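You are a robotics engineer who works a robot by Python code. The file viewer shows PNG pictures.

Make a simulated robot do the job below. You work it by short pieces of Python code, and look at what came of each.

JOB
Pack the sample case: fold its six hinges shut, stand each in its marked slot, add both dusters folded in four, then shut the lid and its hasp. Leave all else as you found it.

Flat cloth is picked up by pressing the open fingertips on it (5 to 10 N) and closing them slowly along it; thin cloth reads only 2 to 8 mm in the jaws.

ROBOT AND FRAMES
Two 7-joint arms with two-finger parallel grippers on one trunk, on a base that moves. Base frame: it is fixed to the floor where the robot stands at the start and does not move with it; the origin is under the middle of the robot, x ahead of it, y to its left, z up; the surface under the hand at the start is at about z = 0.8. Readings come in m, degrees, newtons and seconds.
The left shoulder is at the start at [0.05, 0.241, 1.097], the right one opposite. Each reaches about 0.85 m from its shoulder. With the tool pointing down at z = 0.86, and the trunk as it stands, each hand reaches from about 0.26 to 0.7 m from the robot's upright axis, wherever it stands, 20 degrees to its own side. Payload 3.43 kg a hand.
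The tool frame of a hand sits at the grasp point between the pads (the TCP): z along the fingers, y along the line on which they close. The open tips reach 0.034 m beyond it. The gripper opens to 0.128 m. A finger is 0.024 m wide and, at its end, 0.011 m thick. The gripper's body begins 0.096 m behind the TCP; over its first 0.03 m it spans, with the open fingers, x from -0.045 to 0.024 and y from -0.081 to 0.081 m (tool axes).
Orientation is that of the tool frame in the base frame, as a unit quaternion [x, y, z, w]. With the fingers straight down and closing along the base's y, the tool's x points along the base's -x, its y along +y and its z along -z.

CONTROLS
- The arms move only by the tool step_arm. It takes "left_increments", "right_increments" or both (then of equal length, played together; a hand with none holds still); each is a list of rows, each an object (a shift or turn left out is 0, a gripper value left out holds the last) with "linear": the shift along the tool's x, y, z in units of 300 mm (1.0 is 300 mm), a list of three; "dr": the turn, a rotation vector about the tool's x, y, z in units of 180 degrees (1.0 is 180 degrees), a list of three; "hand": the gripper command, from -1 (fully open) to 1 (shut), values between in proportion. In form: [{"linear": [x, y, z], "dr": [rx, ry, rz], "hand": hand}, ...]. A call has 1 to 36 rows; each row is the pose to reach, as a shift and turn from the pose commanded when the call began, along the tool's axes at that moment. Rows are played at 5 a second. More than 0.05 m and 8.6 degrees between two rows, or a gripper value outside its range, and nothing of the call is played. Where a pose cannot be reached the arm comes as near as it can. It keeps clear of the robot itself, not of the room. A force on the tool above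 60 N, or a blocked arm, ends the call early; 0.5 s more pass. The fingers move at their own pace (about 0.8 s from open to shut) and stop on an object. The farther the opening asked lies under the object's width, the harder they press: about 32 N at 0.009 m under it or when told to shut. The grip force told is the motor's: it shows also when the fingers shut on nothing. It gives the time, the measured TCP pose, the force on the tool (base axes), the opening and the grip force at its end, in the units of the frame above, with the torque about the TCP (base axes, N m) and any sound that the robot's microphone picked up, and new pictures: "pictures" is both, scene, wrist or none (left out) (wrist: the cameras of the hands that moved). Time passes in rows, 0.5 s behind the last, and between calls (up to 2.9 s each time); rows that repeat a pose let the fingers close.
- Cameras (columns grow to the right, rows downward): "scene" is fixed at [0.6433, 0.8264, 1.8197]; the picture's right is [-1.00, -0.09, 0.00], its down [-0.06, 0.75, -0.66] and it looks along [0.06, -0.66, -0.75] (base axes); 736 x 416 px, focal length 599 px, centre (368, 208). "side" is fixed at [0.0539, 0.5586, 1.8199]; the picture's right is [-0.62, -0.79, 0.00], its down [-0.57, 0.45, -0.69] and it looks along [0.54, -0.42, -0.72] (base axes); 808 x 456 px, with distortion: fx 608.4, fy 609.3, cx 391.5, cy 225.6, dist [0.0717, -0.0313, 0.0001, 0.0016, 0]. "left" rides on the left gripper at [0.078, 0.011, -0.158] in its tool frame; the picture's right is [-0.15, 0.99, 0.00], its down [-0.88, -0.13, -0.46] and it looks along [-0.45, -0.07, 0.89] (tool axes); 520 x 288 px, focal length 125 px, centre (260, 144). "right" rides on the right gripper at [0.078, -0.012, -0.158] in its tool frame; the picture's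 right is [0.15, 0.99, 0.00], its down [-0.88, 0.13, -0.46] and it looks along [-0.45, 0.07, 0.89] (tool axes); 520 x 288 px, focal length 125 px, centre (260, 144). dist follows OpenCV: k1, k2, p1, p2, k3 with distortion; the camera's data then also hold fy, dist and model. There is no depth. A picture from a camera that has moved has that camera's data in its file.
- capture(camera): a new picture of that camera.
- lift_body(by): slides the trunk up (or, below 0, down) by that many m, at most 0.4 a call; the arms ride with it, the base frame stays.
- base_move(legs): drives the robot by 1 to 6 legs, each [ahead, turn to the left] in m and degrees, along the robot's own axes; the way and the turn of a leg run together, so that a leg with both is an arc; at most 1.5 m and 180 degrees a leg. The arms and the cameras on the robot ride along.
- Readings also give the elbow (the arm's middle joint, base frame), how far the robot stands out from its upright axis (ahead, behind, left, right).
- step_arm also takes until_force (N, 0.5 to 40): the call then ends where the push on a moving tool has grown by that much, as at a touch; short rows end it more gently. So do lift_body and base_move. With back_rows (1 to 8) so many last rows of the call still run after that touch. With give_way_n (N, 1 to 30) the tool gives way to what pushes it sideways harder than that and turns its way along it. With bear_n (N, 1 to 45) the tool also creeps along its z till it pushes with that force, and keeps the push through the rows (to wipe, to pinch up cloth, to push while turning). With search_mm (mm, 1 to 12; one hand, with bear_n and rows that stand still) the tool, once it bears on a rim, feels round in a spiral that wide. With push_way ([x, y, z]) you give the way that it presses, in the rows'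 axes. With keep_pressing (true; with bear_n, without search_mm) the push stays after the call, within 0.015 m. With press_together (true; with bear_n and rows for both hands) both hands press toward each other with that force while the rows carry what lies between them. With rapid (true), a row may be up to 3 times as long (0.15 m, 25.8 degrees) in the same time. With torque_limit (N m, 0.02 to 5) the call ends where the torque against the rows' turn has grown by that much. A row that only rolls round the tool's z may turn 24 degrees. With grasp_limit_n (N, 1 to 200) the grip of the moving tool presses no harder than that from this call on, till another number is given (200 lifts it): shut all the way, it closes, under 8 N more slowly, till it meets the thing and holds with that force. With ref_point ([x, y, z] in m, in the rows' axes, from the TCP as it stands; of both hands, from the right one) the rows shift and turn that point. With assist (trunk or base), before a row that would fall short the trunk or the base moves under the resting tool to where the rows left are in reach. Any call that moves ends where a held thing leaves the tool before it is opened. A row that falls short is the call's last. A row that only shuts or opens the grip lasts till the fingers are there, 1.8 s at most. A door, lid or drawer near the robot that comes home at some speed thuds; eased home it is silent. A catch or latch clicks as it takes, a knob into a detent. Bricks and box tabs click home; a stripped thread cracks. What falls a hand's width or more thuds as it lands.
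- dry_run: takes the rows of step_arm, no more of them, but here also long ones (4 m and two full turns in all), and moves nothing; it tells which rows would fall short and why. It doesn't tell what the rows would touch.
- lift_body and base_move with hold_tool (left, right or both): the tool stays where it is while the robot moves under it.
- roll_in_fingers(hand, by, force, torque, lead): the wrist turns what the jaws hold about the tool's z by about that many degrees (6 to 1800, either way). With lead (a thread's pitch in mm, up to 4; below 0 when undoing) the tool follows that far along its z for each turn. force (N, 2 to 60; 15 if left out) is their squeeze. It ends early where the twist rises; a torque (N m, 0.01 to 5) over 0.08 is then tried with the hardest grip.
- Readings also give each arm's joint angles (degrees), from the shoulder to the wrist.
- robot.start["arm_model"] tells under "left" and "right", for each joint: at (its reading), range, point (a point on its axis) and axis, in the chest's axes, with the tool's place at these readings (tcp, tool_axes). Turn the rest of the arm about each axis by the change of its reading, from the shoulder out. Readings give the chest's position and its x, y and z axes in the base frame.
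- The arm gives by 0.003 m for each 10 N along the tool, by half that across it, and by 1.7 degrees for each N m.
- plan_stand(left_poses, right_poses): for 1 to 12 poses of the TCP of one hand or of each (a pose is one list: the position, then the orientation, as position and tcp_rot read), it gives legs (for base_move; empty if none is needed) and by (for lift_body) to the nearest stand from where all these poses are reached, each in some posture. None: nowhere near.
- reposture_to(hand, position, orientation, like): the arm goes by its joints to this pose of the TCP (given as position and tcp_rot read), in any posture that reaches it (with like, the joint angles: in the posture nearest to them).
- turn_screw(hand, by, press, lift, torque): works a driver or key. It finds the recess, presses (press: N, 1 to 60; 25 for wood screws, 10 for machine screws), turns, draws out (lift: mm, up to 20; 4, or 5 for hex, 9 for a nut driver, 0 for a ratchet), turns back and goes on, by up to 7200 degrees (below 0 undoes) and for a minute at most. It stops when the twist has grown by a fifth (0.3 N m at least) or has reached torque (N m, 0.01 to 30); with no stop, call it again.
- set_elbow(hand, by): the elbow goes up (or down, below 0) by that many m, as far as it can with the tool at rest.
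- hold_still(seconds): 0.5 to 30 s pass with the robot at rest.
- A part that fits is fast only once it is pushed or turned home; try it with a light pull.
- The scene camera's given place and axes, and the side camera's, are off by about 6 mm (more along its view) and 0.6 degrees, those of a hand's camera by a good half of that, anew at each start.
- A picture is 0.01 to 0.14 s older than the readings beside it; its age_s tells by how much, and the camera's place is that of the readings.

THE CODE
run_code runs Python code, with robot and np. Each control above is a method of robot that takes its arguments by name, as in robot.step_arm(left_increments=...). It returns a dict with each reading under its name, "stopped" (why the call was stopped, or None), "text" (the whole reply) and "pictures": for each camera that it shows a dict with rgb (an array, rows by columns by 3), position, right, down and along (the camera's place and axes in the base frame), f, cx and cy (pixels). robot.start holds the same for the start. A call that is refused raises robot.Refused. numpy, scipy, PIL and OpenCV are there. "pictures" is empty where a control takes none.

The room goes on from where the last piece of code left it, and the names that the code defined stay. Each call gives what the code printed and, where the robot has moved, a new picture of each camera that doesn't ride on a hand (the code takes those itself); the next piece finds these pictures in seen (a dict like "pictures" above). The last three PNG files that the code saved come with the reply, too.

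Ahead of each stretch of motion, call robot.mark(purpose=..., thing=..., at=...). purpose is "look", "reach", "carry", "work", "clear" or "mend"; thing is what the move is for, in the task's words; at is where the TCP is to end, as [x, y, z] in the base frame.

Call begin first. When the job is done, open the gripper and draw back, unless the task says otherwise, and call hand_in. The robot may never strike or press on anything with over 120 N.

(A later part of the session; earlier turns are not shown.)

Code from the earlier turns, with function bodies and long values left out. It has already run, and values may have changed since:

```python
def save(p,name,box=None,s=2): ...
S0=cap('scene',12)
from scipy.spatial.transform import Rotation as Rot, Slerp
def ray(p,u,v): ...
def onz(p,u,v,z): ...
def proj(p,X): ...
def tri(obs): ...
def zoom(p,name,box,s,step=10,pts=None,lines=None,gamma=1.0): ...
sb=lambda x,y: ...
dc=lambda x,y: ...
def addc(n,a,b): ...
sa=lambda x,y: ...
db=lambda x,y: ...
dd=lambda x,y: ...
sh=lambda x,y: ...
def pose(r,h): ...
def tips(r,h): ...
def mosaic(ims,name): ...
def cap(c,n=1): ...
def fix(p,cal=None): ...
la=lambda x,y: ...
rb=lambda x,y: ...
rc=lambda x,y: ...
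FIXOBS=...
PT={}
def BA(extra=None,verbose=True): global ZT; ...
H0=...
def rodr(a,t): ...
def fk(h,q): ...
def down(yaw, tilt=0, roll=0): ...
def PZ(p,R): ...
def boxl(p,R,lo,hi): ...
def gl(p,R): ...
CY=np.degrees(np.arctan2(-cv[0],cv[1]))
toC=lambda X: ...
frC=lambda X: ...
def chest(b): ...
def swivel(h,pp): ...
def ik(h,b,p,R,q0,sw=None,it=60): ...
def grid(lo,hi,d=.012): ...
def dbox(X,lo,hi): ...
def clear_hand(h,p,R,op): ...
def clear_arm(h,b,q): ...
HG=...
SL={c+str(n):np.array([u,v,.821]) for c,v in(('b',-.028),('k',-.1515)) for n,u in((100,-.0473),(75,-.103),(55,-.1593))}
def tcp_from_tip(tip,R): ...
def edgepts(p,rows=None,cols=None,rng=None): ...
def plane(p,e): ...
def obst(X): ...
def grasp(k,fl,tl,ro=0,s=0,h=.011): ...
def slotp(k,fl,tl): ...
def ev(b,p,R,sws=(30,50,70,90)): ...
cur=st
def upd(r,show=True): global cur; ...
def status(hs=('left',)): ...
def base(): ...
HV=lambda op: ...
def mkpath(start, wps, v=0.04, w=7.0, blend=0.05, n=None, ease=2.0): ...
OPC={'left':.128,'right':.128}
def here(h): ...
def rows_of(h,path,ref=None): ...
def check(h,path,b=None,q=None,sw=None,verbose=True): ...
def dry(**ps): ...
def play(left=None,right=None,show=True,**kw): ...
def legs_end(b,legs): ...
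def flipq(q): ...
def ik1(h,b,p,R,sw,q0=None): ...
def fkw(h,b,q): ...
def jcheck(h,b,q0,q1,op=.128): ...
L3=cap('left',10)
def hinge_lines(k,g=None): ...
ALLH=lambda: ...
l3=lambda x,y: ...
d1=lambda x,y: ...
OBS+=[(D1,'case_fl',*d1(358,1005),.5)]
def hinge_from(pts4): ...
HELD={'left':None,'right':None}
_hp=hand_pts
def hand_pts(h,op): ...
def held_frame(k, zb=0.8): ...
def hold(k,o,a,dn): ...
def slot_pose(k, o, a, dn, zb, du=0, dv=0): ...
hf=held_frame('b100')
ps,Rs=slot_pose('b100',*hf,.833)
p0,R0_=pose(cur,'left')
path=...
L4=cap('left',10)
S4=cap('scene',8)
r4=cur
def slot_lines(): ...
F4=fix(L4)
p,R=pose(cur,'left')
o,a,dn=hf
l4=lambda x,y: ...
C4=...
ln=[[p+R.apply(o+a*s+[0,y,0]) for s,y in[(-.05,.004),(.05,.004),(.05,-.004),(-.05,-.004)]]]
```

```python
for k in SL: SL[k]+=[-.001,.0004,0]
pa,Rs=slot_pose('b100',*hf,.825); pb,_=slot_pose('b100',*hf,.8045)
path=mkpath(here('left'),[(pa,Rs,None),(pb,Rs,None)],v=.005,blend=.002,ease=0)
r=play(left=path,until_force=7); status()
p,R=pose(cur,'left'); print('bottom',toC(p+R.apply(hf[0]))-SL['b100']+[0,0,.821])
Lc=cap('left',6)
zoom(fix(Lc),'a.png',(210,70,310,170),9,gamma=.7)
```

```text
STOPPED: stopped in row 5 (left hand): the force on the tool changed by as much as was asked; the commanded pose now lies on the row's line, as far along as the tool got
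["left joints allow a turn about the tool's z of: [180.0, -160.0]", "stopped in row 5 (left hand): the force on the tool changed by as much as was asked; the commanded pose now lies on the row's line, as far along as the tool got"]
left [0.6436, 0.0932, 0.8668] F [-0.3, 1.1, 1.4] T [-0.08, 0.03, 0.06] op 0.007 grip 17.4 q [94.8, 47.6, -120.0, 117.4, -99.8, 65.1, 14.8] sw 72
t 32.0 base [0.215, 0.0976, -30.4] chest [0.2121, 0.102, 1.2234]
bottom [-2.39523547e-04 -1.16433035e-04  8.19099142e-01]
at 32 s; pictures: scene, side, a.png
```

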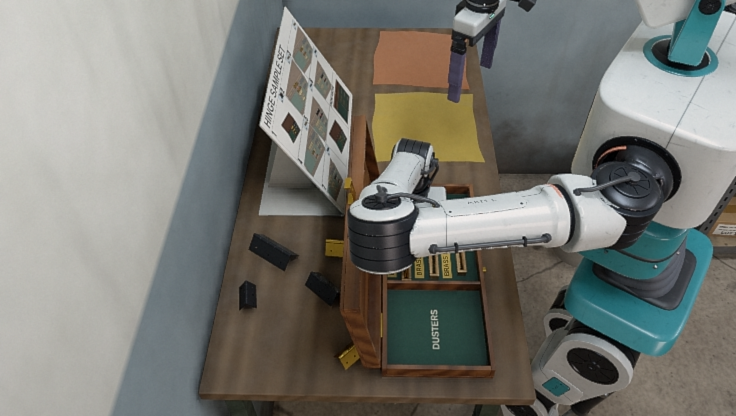

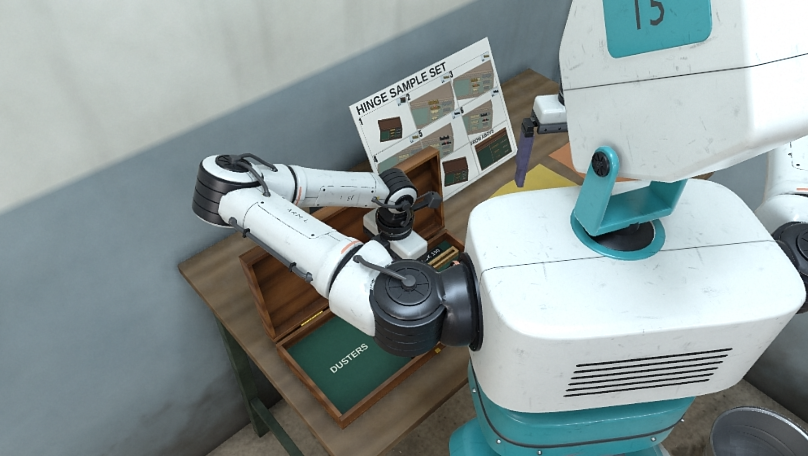

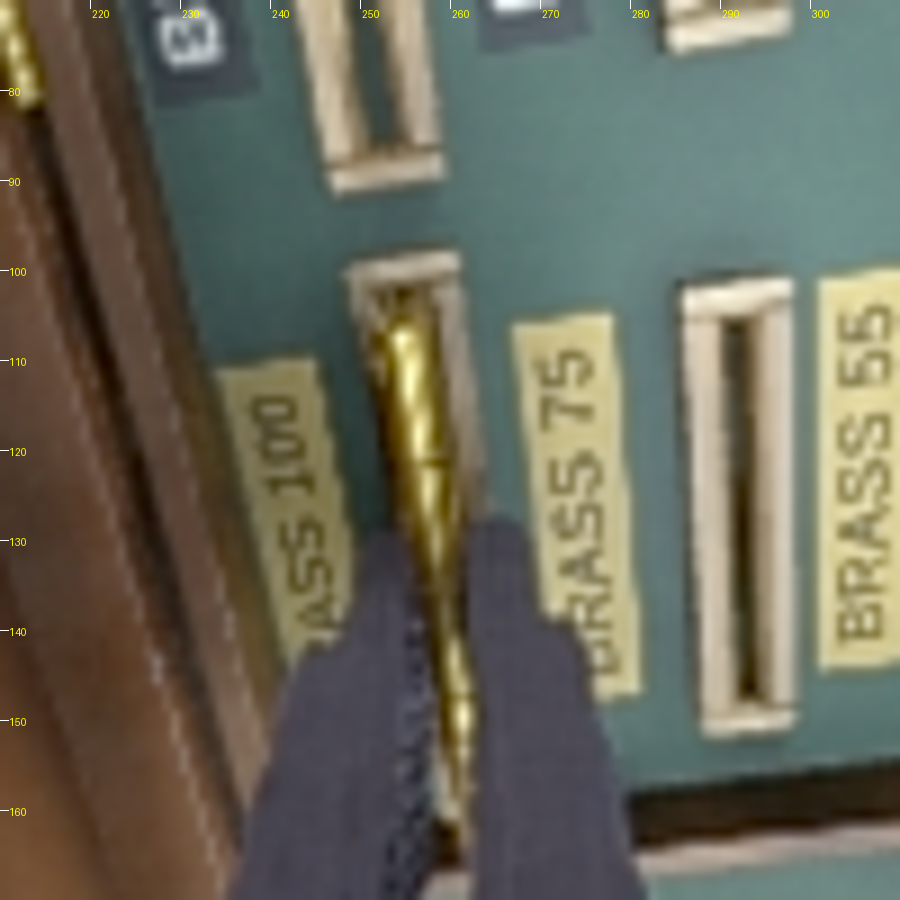

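```python
Lc=cap('left',16); Sc=cap('scene',10); Dc=cap('side',6)
Fc=fix(Lc); p,R=pose(cur,'left')
ln=[[p+R.apply(o+a*s+[0,y,0]) for s,y in[(-.05,.004),(.05,.004),(.05,-.004),(-.05,-.004),(-.05,.004)]]]+slot_lines()
mosaic([zoom(Fc,None,(243,92,273,170),15,gamma=.7,step=5),zoom(Fc,None,(243,92,273,170),15,gamma=.7,step=5,lines=ln),zoom(Fc,None,(278,92,308,170),15,gamma=.8,step=5)],'a.png')
mosaic([zoom(fix(Sc),None,(390,255,425,295),20,gamma=.7,step=5),zoom(fix(Sc),None,(390,255,425,295),20,gamma=.7,step=5,lines=ln)],'b.png')
zoom(Fc,'c.png',(220,0,360,100),11,gamma=1)
print(cur['text'])
```

```text
time_s: 32.0
left_position: [0.6436, 0.0932, 0.8668]
left_tcp_rot: [0.729, -0.685, 0.0, 0.0]
left_ft_force: [-0.3, 1.1, 1.4]
left_torque: [-0.08, 0.03, 0.06]
left_opening: 0.007
left_grasp_force: 17.4
left_joint angles: [94.8, 47.6, -120.0, 117.4, -99.8, 65.1, 14.8]
left_elbow: [0.677, 0.363, 1.232]
right_position: [0.5332, -0.1994, 1.0795]
right_tcp_rot: [0.26, 0.966, 0.0, 0.0]
right_ft_force: [-0.1, -0.7, -1.2]
right_torque: [0.02, 0.05, -0.1]
right_opening: 0.1279
right_grasp_force: 0.0
right_joint angles: [101.5, 30.0, -87.3, 102.1, -78.5, 96.0, -107.1]
right_elbow: [0.301, -0.388, 1.28]
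left joints allow a turn about the tool's z of: [180.0, -160.0]
trunk travel left (down, up): [-0.395, 0.006]
robot x, y, heading: [0.215, 0.0976, -30.4]
stands out: [0.47, 0.28, 0.53, 0.44]
chest position: [0.2121, 0.102, 1.2234]
chest axes: [[0.8655, -0.501, 0.0002], [0.501, 0.8655, 0.0], [-0.0002, 0.0001, 1.0]]
stopped in row 5 (left hand): the force on the tool changed by as much as was asked; the commanded pose now lies on the row's line, as far along as the tool got
at 32 s; pictures: a.png, b.png, c.png
```

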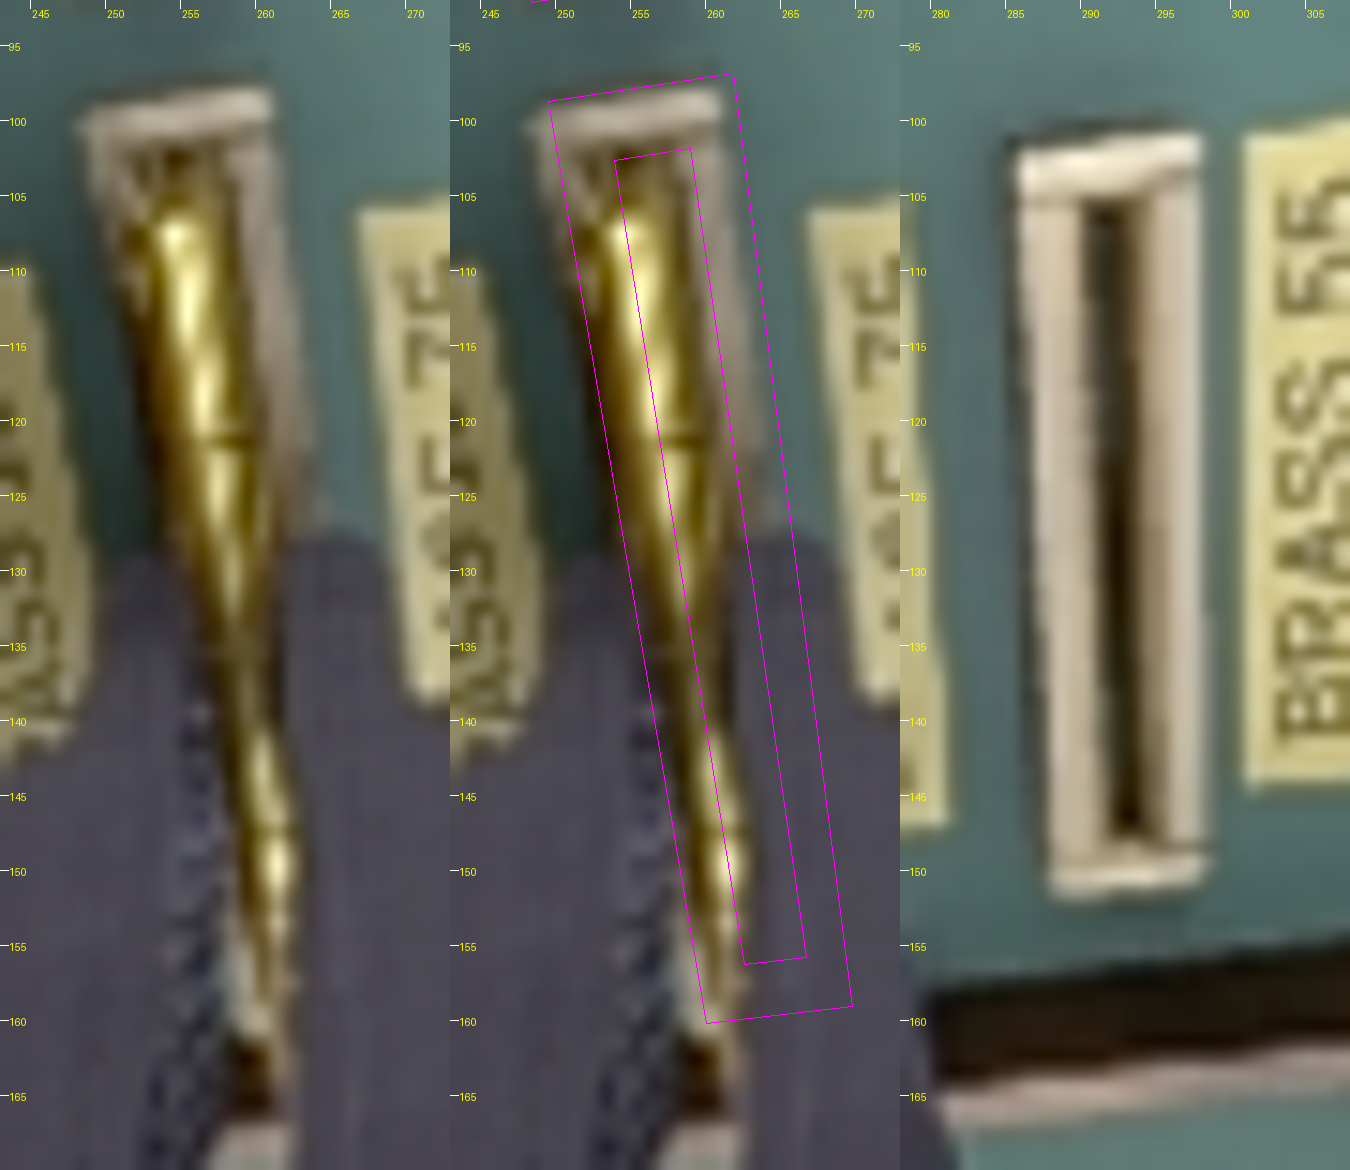

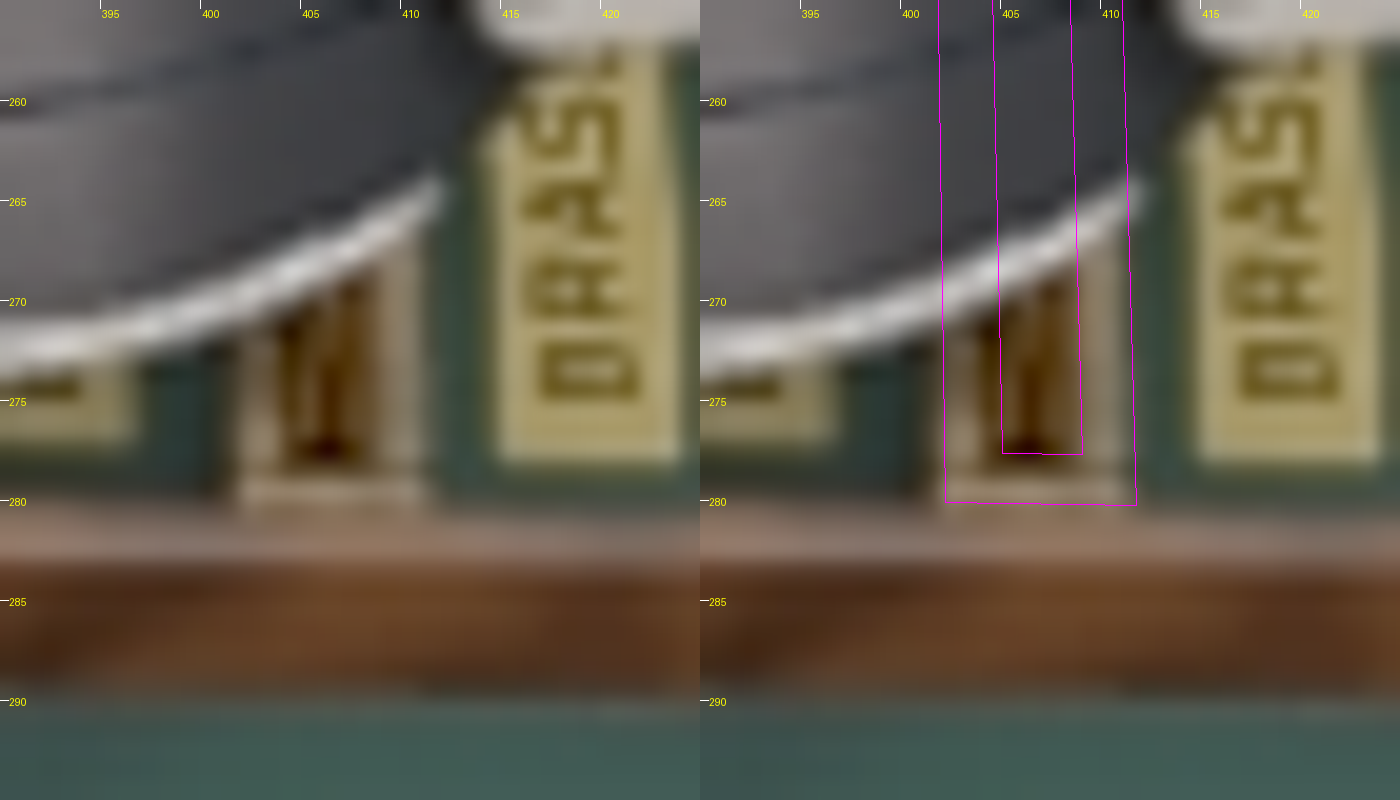

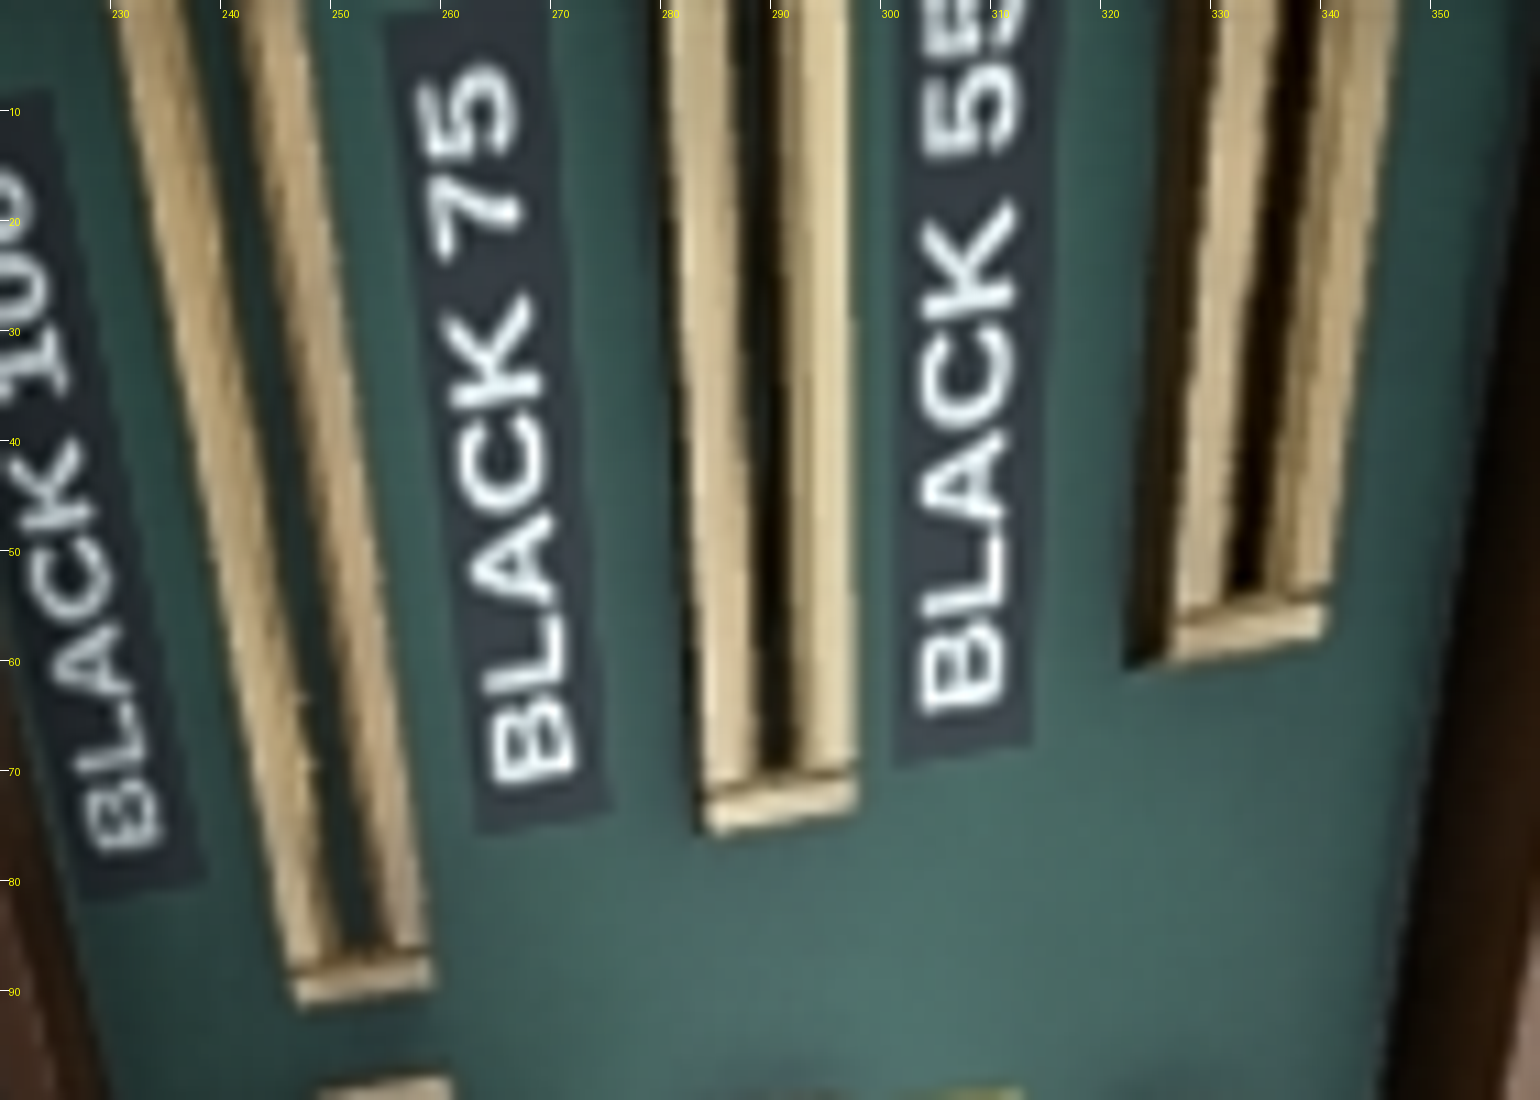

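```python
SL0={k:v.copy() for k,v in SL.items()}
for k in SL: SL[k]+=[-.0005,0,0]
pa,Rs=slot_pose('b100',*hf,.818); pb,_=slot_pose('b100',*hf,.8045)
path=mkpath(here('left'),[(pa,Rs,None),(pb,Rs,None)],v=.002,blend=.001,ease=0)
r=play(left=path,until_force=16); status()
p,R=pose(cur,'left'); print('bottom',toC(p+R.apply(hf[0]))-SL['b100']+[0,0,.821])
Ld=cap('left',8)
mosaic([zoom(Fc,None,(235,92,280,170),12,gamma=.7,step=5),zoom(fix(Ld),None,(235,92,280,170),12,gamma=.7,step=5)],'a.png')
```

```text
["left joints allow a turn about the tool's z of: [190.0, -160.0]"]
left [0.6432, 0.0941, 0.855] F [0.1, -0.4, 7.0] T [0.19, 0.13, 0.19] op 0.007 grip 17.0 q [93.1, 47.6, -120.5, 116.9, -101.7, 63.6, 15.1] sw 72
t 33.9 base [0.215, 0.0976, -30.4] chest [0.2118, 0.102, 1.2236]
bottom [-2.74794458e-05  4.66795444e-04  8.07300974e-01]
at 34 s; pictures: scene, side, a.png
```

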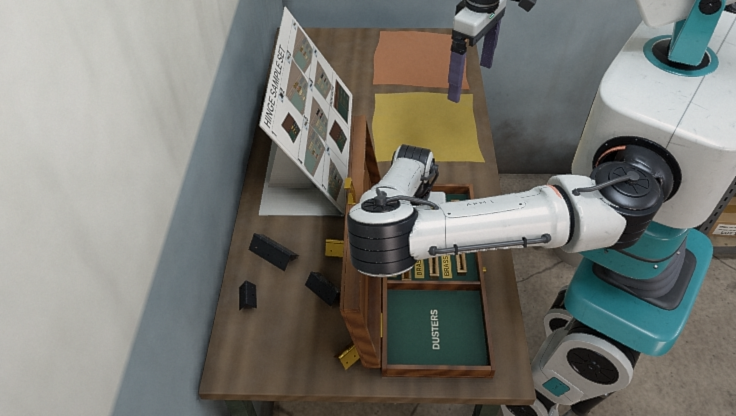

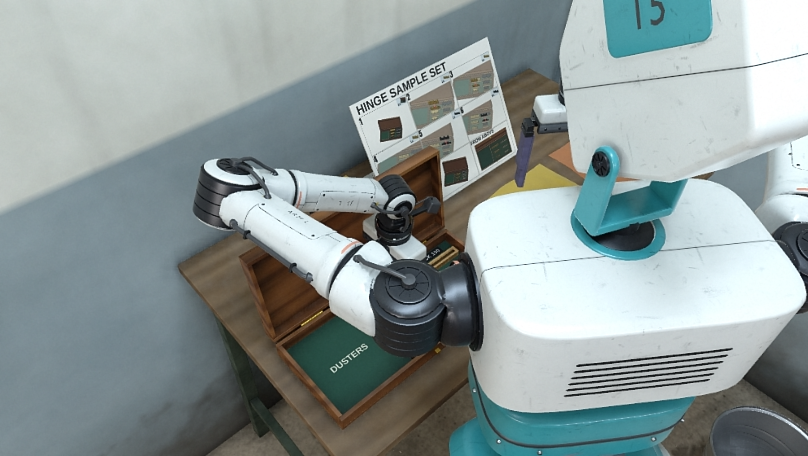

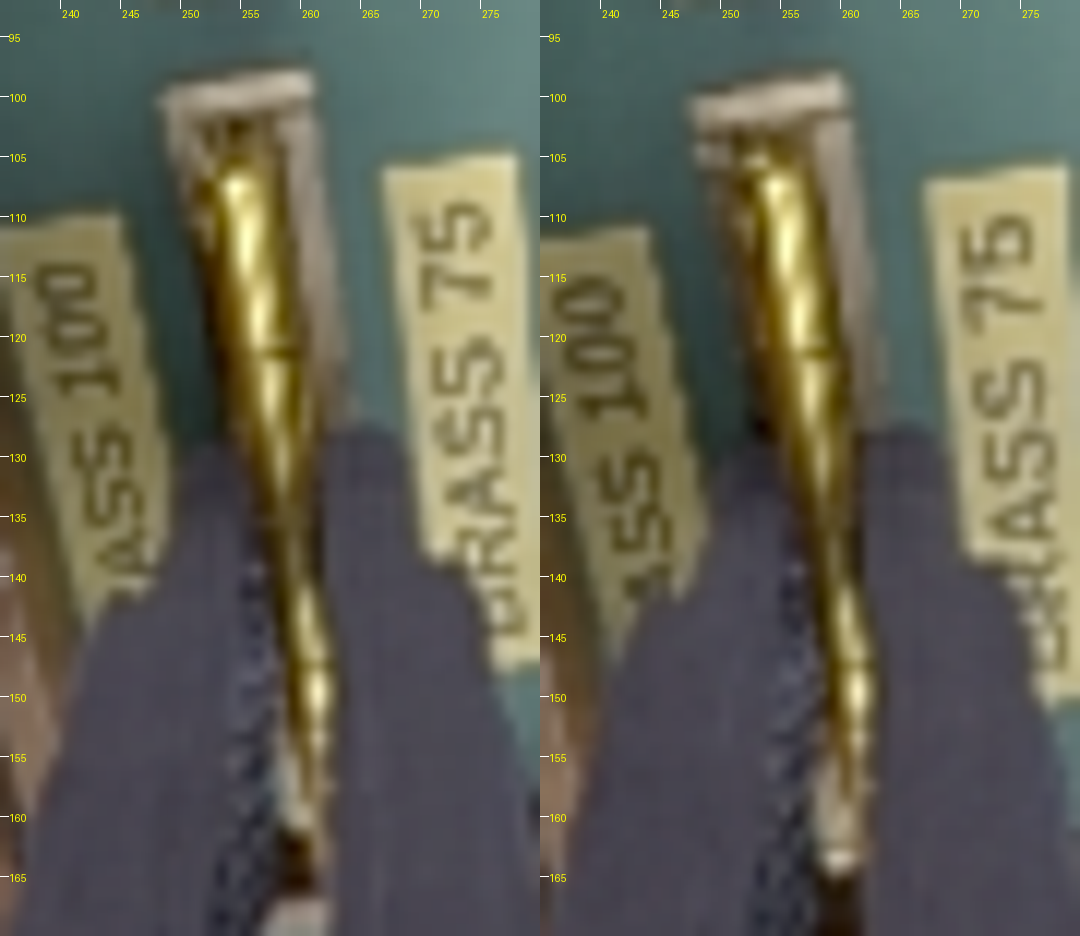

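```python
CMD={'left':(pb.copy(),Rs),'right':None}
def ref(h): return CMD[h] or pose(cur,h)
def here(h): return (*ref(h),OPC[h])
def rows_of(h,path,ref_=None):
    p0,R0=ref_ or ref(h)
    return [{'linear':(R0.inv().apply(p-p0)/.3).tolist(),'dr':((R0.inv()*R).as_rotvec()/np.pi).tolist(),'hand':HV(op)} for p,R,op in path]
def upd(r,show=True):
    global cur
    if 'left_position' in r: cur=r
    if show:
        if r['stopped']: print('STOPPED:',r['stopped'][:90])
        extra=[l for l in r['text'].split('\n') if not l.startswith(('left_','right_','time_s','trunk travel','robot x','stands out','chest ','left joints allow','right joints allow','stopped in row'))]
        if extra: print(extra)
    return r
def play(left=None,right=None,show=True,contact=False,**kw):
    ps={h:p for h,p in(('left',left),('right',right)) if p is not None}
    n=len(next(iter(ps.values()))); k=int(np.ceil(n/36)); cuts=np.linspace(0,n,k+1).astype(int)
    for a_,b_ in zip(cuts,cuts[1:]):
        r=upd(robot.step_arm(**{h+'_increments':rows_of(h,p[a_:b_]) for h,p in ps.items()},**kw),show)
        for h,p in ps.items():
            OPC[h]=p[b_-1][2]; CMD[h]=p[b_-1][:2]; m=pose(cur,h)
            dev=np.linalg.norm(m[0]-CMD[h][0]); da=np.degrees((m[1].inv()*CMD[h][1]).magnitude())
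            if r['stopped'] or any(x in kw for x in('bear_n','give_way_n')): CMD[h]=None
            elif not contact and (dev>.0013 or da>.8):
                print(h,'off target by',(m[0]-CMD[h][0]).round(4),round(da,1)); CMD[h]=None
        if r['stopped']: break
    return r
HELD['left']=None
pg,Rg=grasp('b75',180,-18,-8,h=.0105)
print(pg,Rg.apply([0,0,1]))
p0,R0_=ref('left')
pre=pg-Rg.apply([0,0,.075])
path=[(p0,R0_,.022)]+mkpath((p0,R0_,.022),[(p0+[0,0,.035],R0_,.022),(p0+[-.03,0,.12],R0_,.03),([.63,.10,1.145],down(120),.05),([.84,.10,1.145],down(165),.05),(pg-Rg.apply([0,0,.17]),Rg,.05),(pre,Rg,.05)],blend=.07,v=.036,ease=2.5)
q=check('left',path); check('left',mkpath((pre,Rg,.05),[(pg,Rg,.044)],v=.01),q=q); dry(left=path)
```

```text
[0.78672771 0.07444425 0.84622943] [-0.31552076 -0.11600739 -0.9418009 ]
left n 25 hand 0.017 lid @2 | arm 0.039 hasp @0 | joint 17 j4 @5 | err 0.0001 q [  92.   39. -112.   61.  -60.   80.   41.] sw 71
left n 10 hand 0.024 lid @9 | arm 0.017 hasp @9 | joint 34 j3 @9 | err 0.0001 q [  85.   38. -113.   63.  -61.   72.   42.] sw 69
dry: every row is in reach
at 34 s; pictures: scene, side
```

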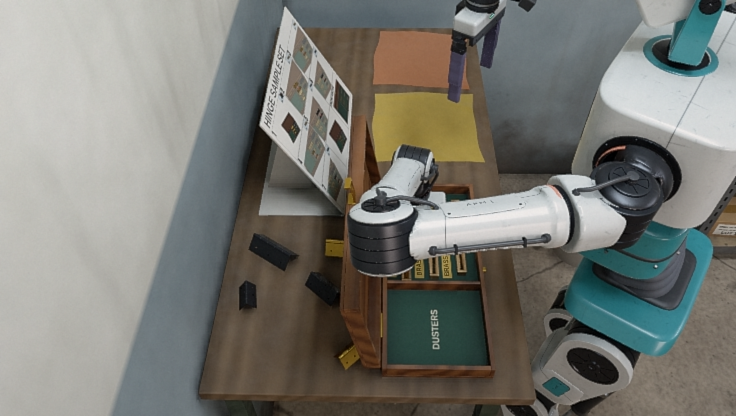

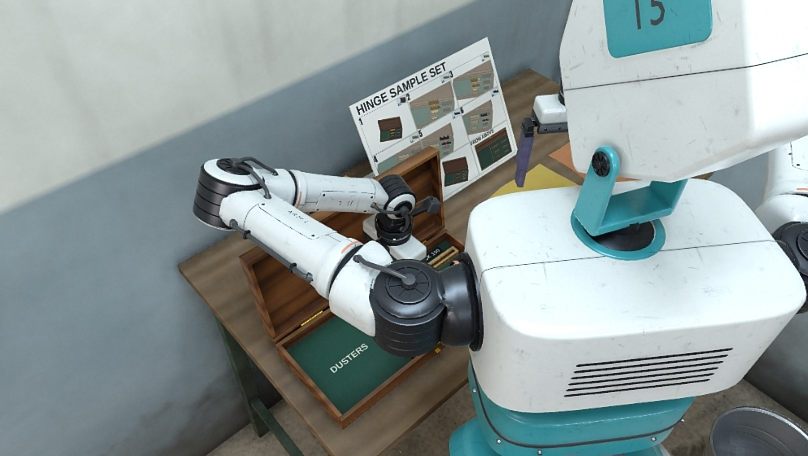

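```python
def dense(path,k=3):
    out=[]
    for A,B in zip(path,path[1:]):
        for t in np.arange(k)/k: out.append((A[0]*(1-t)+B[0]*t,A[1]*Rot.from_rotvec((A[1].inv()*B[1]).as_rotvec()*t),A[2]*(1-t)+B[2]*t))
    return out+[path[-1]]
def prof(h,path):
    d=[clear_hand(h,*x) for x in dense(path)]; print(' '.join('%d%s'%(min(d[i:i+3])[0]*1000,min(d[i:i+3])[1][0]) for i in range(0,len(d),3)))
prof('left',path)
robot.mark(purpose='clear',thing='brass 100 hinge',at=(p0+[0,0,.035]).tolist())
play(left=path[:1],contact=True)
robot.mark(purpose='reach',thing='brass 75 hinge',at=pg.tolist())
play(left=path[1:]); status()
L5=cap('left',8)
zoom(fix(L5),'a.png',(150,20,370,180),7,gamma=.7,lines=ALLH())
```

```text
18c 18c 17l 26l 40l 50h 61h 71l 66h 53h 41h 32h 32h 32h 34h 46h 54h 63h 51w 42w 40w 43w 40h 36l 36l
left off target by [ 0.0004  0.0015 -0.0001] 0.2
left [0.8108, 0.0846, 0.9168] F [1.1, -1.1, 1.3] T [0.12, 0.04, 0.08] op 0.0503 grip 0.0 q [91.2, 40.1, -110.5, 61.8, -60.9, 80.4, 41.7] sw 72
t 40.4 base [0.215, 0.0976, -30.4] chest [0.2122, 0.1019, 1.2244]
at 40 s; pictures: scene, side, a.png
```

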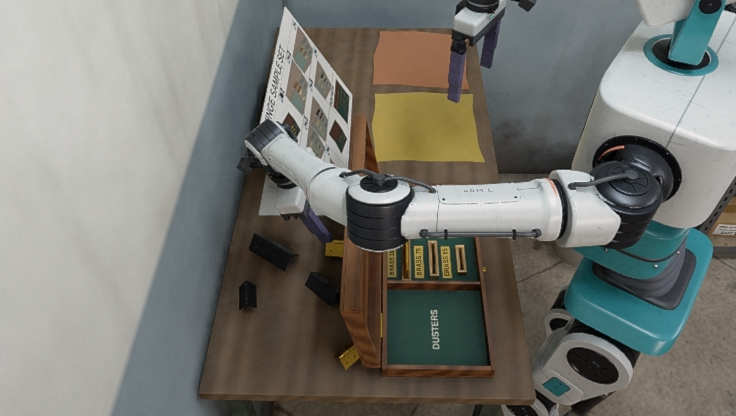

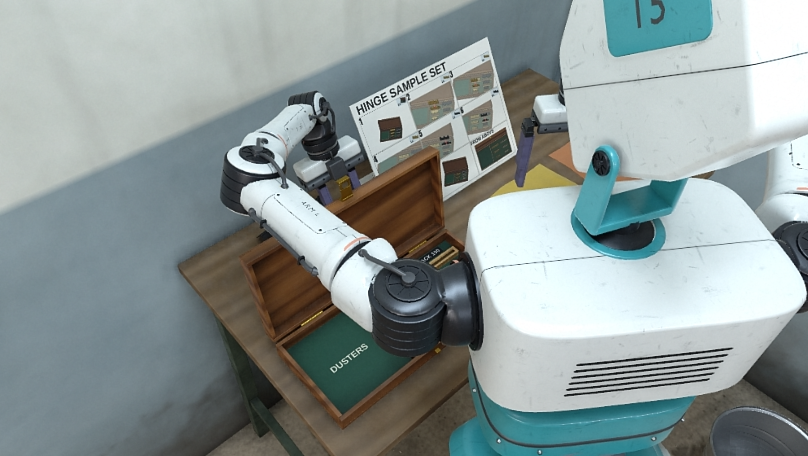

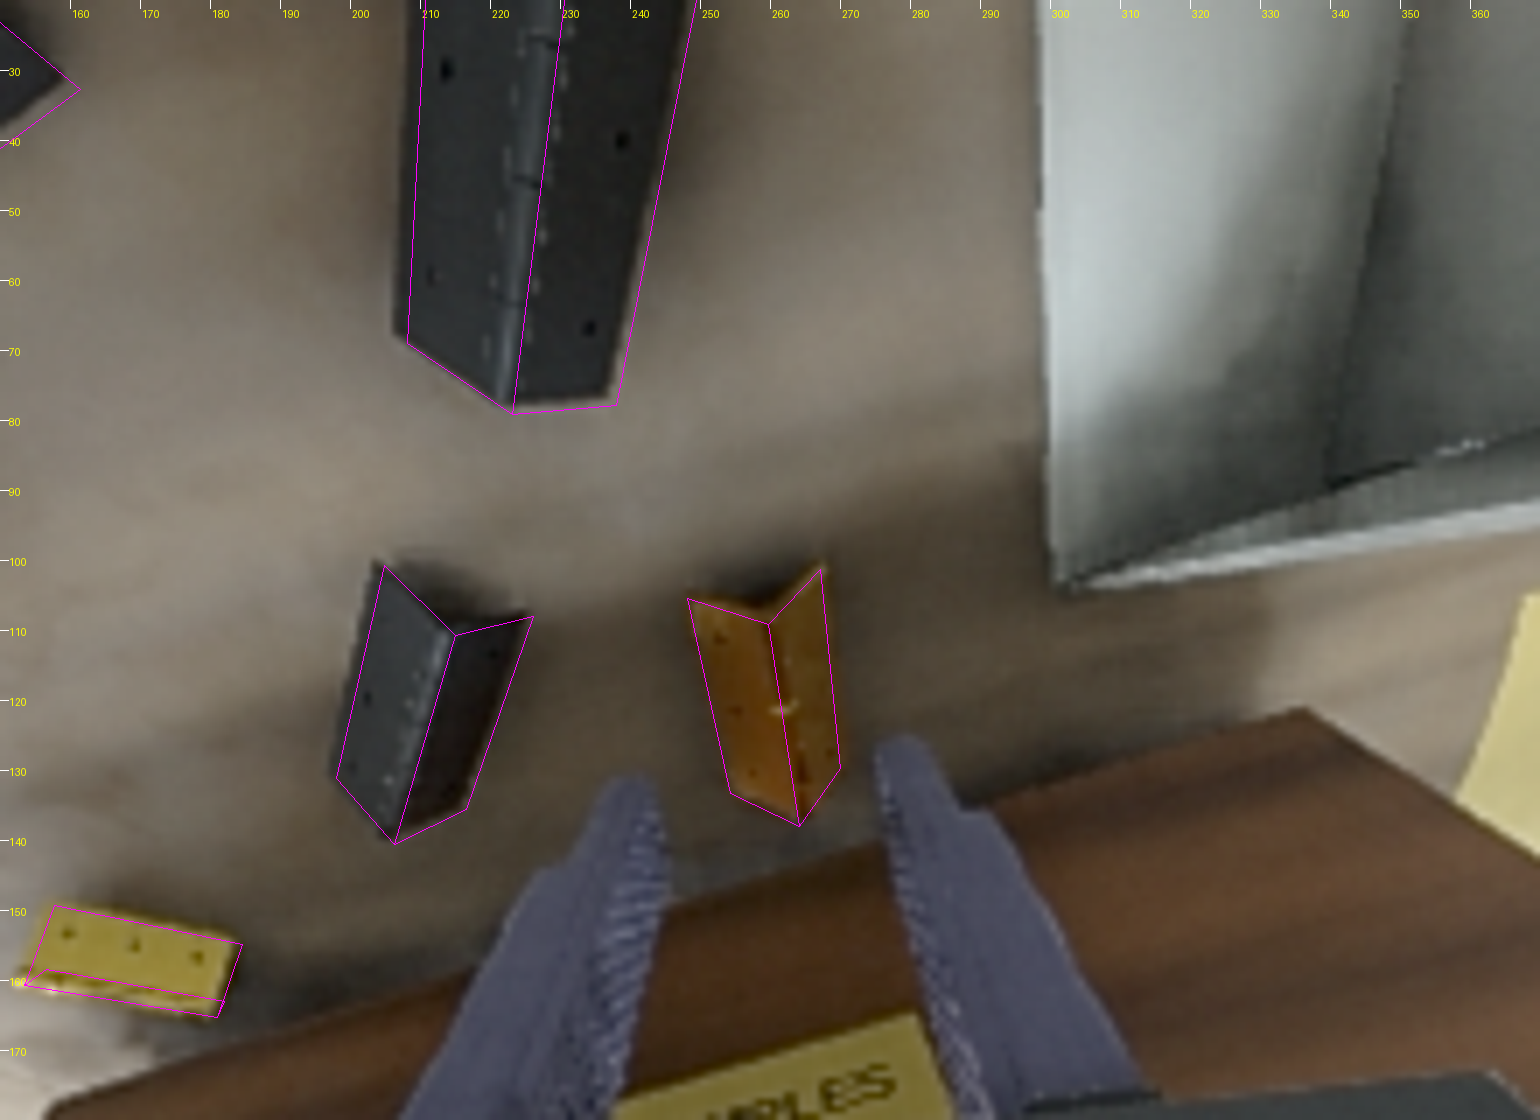

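```python
l5=lambda x,y:(150+x/7,20+y/7)
p4,R4=pose(r4,'left')
FIXOBS+=[(L4,p4+R4.apply([.05,0,.0477]),255.1,102.5,.15)]
OBS+=[(L5,'y_hk100n1',*l5(392,332),.4),(L5,'y_hk100f1',*l5(607,396),.4),(L5,'y_hk75n0',*l5(374,560),.4),(L5,'y_hk75f0',*l5(525,610),.5),(L5,'y_hk75n1',*l5(328,774),.4)]
for nm,xy in dict(b100_0=(555,686),b100_1=(638,676),k100_3=(546,637),k100_2=(631,622),b75_0=(801,700),b75_1=(883,690),k75_3=(790,532),k75_2=(880,517),b55_0=(1043,706),b55_1=(1128,697),b55_3=(1029,973),b55_2=(1104,964),k55_3=(1061,431),k55_2=(1155,413)).items(): OBS.append((L4,nm,*l4(*xy),.3))
BA()
F5=fix(L5)
c4=[onz(F5,*l5(*xy),.801) for xy in[(729,793),(688,597),(842,768),(826,560)]]
print(hinge_from(c4),HG['b75'], [onz(fix(S0),*sh(*q),.801) for q in H0['b75']['n']])
for k in('k100','k55','b100'): print(k,hinge_from([PT['y_h'+k+s] for s in('n0','n1','f0','f1')]),HG[k])
Lf=fix(L3)
print('k75',hinge_from([PT['y_hk75n0'],PT['y_hk75n1'],PT['y_hk75f0'],onz(Lf,*l3(654,36),.801)]),HG['k75'])
print('b55',hinge_from([onz(Lf,*l3(1023,200),.801),PT['y_hb55n0'],onz(Lf,*l3(920,210),.801),PT['y_hb55f0']]),HG['b55'])
F4=fix(L4)
for k,c in C4.items():
    Y=np.array([toC(onz(F4,*l4(*xy),.821)) for xy in c]); print(k,(Y-SL[k]).round(4)[:,:2].tolist())
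zoom(F5,'a.png',(230,90,290,150),14,gamma=.7)
```

```text
rms 0.6612588040741453 ZT 0.7970711505246061
scene [-11.5   1.6   0.6] [-0.38 -0.24  0.24]
side [-1.8  3.4  2.6] [-0.25 -0.06 -0.39]
left [ 0.7 -3.7  4.8] [ 0.05 -0.2  -0.14]
right [-5.8  0.5  2.1] [ 0.22 -0.05  0.08]
res scene y_bl [-0.9  0.1]
res left case_fl [-0.5 -1.2]
res left case_fl [ 1.7 -0.1]
[('scene', array([ 0.1, -1.3])), ('scene', array([0.5, 0.3])), ('scene', array([-0.3, -2. ])), ('side', array([ 0.8, -1.4])), ('side', array([-0.2,  0. ])), ('left', array([0.1, 0.1])), ('left', array([-0.1,  0.3])), ('right', array([ 0.6, -0.5])), ('right', array([0. , 0.3])), ('left', array([ 0.8, -0.3]))]
(array([0.77688739, 0.06906761]), np.float64(-3.826621426999541), np.float64(0.0752865764636762), np.float64(0.040775968956624394)) {'c': [0.776, 0.0705], 'yaw': -3, 'L': 0.075} [array([0.81473518, 0.0907296 , 0.801     ]), array([0.77699055, 0.09252983, 0.801     ])]
k100 (array([0.9246544 , 0.08967557]), np.float64(150.38848177650667), np.float64(0.09964930868307663), np.float64(0.048522469873337006)) {'c': [0.9241, 0.0889], 'yaw': -29.5, 'L': 0.1}
k55 (array([0.95495379, 0.20405197]), np.float64(103.58401999411032), np.float64(0.053956934593408876), np.float64(0.03351577338985199)) {'c': [0.9546, 0.203], 'yaw': -76.5, 'L': 0.055}
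b100 (array([0.88604468, 0.30738424]), np.float64(51.405295039973076), np.float64(0.09990634170468986), np.float64(0.049506997191168065)) {'c': [0.8859, 0.3064], 'yaw': 51.4, 'L': 0.1}
k75 (array([0.80443661, 0.17217047]), np.float64(141.72746471700887), np.float64(0.07526836976109424), np.float64(0.03986952397319198)) {'c': [0.8041, 0.1711], 'yaw': -38, 'L': 0.075}
b55 (array([0.73736813, 0.30898486]), np.float64(48.47979320428064), np.float64(0.05421175039963038), np.float64(0.03576665461104499)) {'c': [0.7368, 0.3081], 'yaw': 47.5, 'L': 0.055}
b100 [[0.0114, -0.0564], [-0.0078, -0.0557]]
k100 [[0.0114, 0.0565], [-0.0079, 0.0564]]
b75 [[0.0114, -0.0449], [-0.0074, -0.0443], [0.0107, 0.0435], [-0.0085, 0.0439]]
k75 [[0.0115, 0.044], [-0.0075, 0.0441]]
b55 [[0.0124, -0.0352], [-0.0068, -0.0343], [0.0121, 0.0334], [-0.0074, 0.0336]]
k55 [[0.012, 0.0342], [-0.0066, 0.0339]]
at 40 s; pictures: a.png
```

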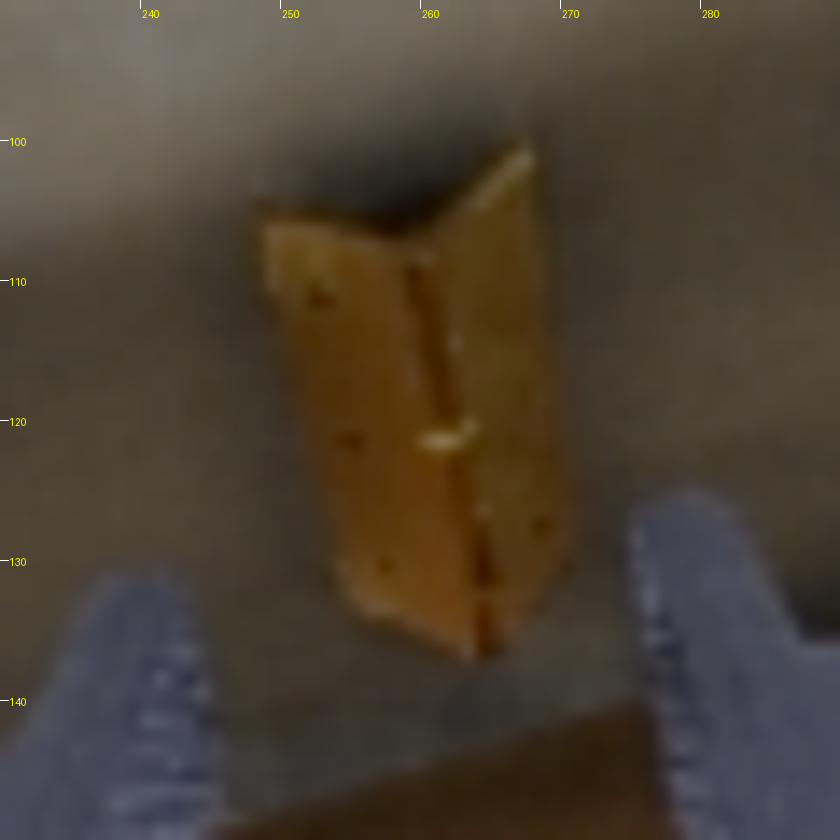

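```python
HG['b75']=dict(c=[.777,.0688],yaw=-3.5,L=.075)
HG['k100']['c']=[.9245,.0894];HG['k55']['c']=[.9548,.2036];HG['k75']['c']=[.8043,.1718];HG['b55']=dict(c=[.7372,.3086],yaw=48,L=.055)
def fold(k,pg,Rg,op0,rise=.002):
    robot.mark(purpose='work',thing=NM[k],at=(pg+[0,0,rise]).tolist())
    ops=np.linspace(op0,0,6)[1:]; path=[(pg+[0,0,rise*(i+1)/7],Rg,op) for i,op in enumerate(ops)]+[(pg+[0,0,rise],Rg,0),(pg+[0,0,rise],Rg,0)]
    play(left=path,contact=True); status()
NM={k:('brass ' if k[0]=='b' else 'black ')+k[1:]+' hinge' for k in HG}
pg,Rg=grasp('b75',180,-18,-8,h=.0095)
path=mkpath(here('left'),[(pg,Rg,.044)],v=.02,ease=2); check('left',path)
play(left=path); status()
La=cap('left',4)
fold('b75',pg,Rg,.044)
Lb=cap('left',8)
mosaic([zoom(fix(La),None,(220,80,300,170),9,gamma=.6),zoom(fix(Lb),None,(220,80,300,170),9,gamma=.6)],'a.png')
```

```text
left n 6 hand 0.025 lid @5 | arm 0.016 hasp @5 | joint 35 j6 @0 | err 0.0002 q [  84.   37. -112.   62.  -62.   72.   42.] sw 70
left [0.7875, 0.0723, 0.8452] F [2.9, -1.3, 2.0] T [0.25, 0.34, 0.17] op 0.0441 grip 0.1 q [83.5, 37.5, -110.9, 61.8, -62.7, 72.6, 41.9] sw 71
t 41.9 base [0.215, 0.0976, -30.4] chest [0.2122, 0.102, 1.2244]
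left [0.7876, 0.0721, 0.8473] F [2.6, -1.3, 1.6] T [0.35, 0.36, -0.02] op 0.0059 grip 31.7 q [83.7, 37.7, -110.9, 62.0, -62.6, 72.7, 41.9] sw 71
t 44.7 base [0.215, 0.0976, -30.4] chest [0.2122, 0.1019, 1.2244]
at 45 s; pictures: scene, side, a.png
```

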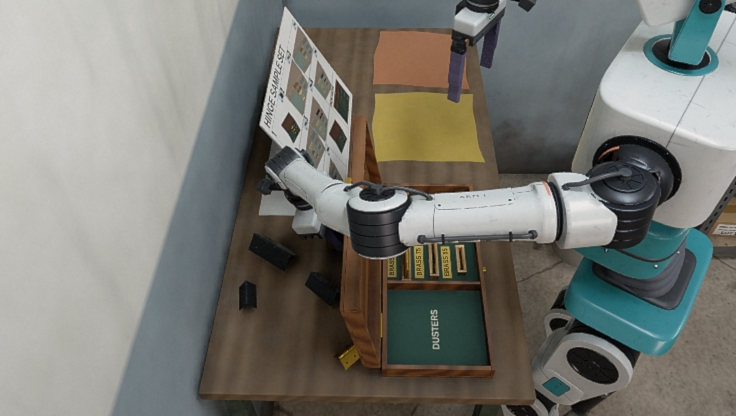

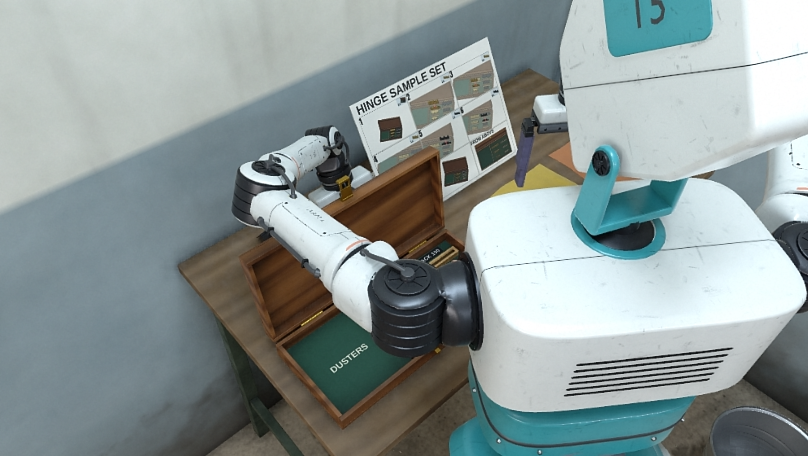

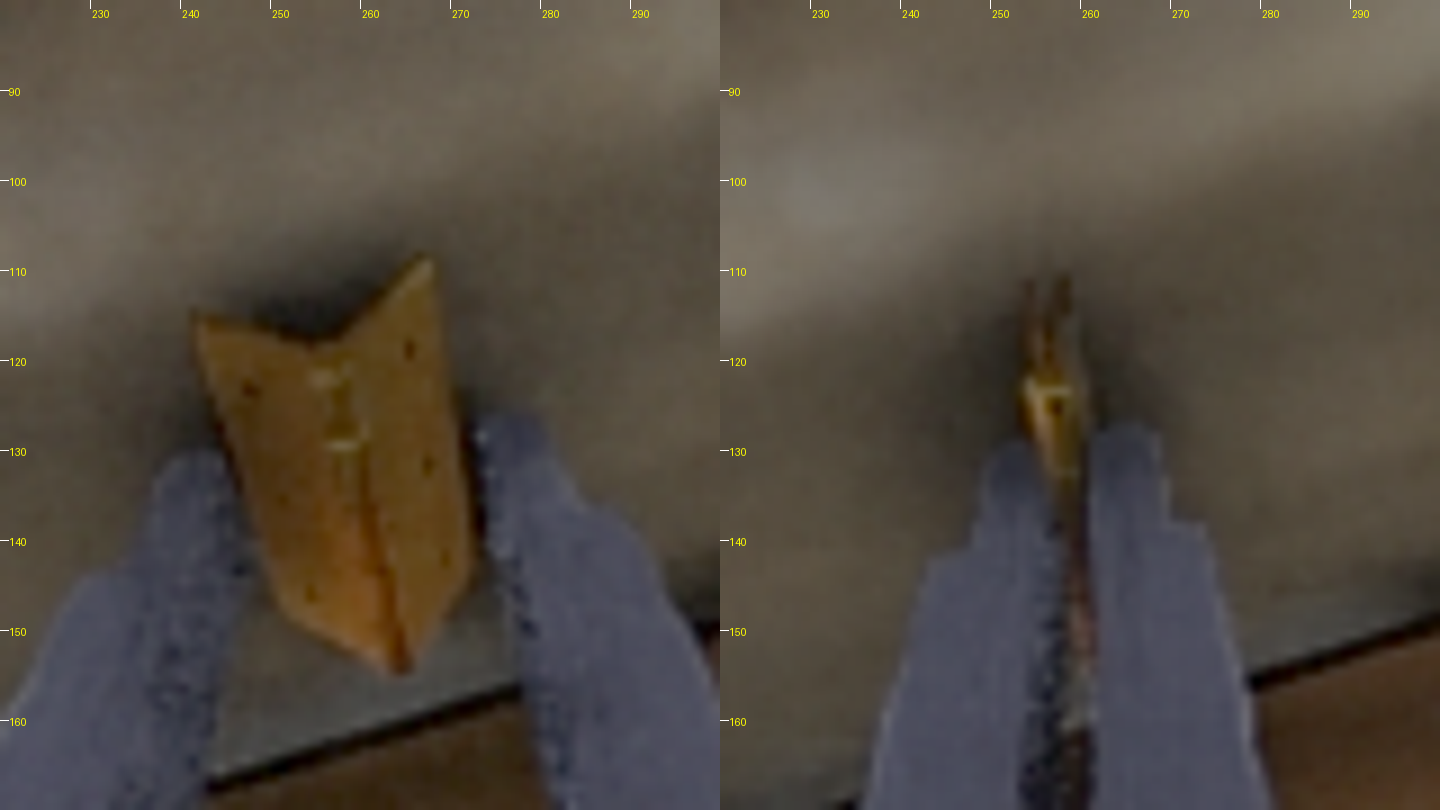

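```python
k='b75'
hf=held_frame(k); print(hf); hold(k,*hf); o,a,dn=hf
p,R=pose(cur,'left'); Fb=fix(Lb)
print('pred bottom end',proj(Fb,p+R.apply(o+a*.0375)),'knuckle end',proj(Fb,p+R.apply(o+a*.0375-dn*.029)),'far knuckle',proj(Fb,p+R.apply(o-a*.0375-dn*.029)))
ps,Rs=slot_pose(k,*hf,.830); print(ps)
p0,R0_=ref('left')
path=mkpath(here('left'),[(p0-R0_.apply([0,0,.17]),R0_,None),([.83,.06,1.135],down(160),None),([.62,.045,1.135],down(110,-5),None),(ps+[0,0,.08],Rs,None),(ps,Rs,None)],blend=.08,v=.036,ease=3)
q=check('left',path); prof('left',path); dry(left=path)
```

```text
(array([0.00486332, 0.        , 0.04826174]), array([ 0.9504555 ,  0.        , -0.31086066]), array([ 0.31086066, -0.        ,  0.9504555 ]))
pred bottom end [[256.03545444 110.62055432]] knuckle end [[256.42026492 121.89322323]] far knuckle [[263.20683734 157.05725608]]
[0.58835365 0.07954515 0.87738245]
left n 26 hand 0.013 lid @0 | arm 0.020 hasp @0 | joint 18 j6 @14 | err 0.0000 q [  94.   28. -119.  112.  -88.   80.   25.] sw 71
13l 15l 20l 26l 30l 31l 29l 33l 35l 38h 36h 34h 36h 52h 68l 80l 91l 101l 100h 85h 75l 71l 46c 33c 30c 30c
dry: every row is in reach
at 45 s; pictures: scene, side
```

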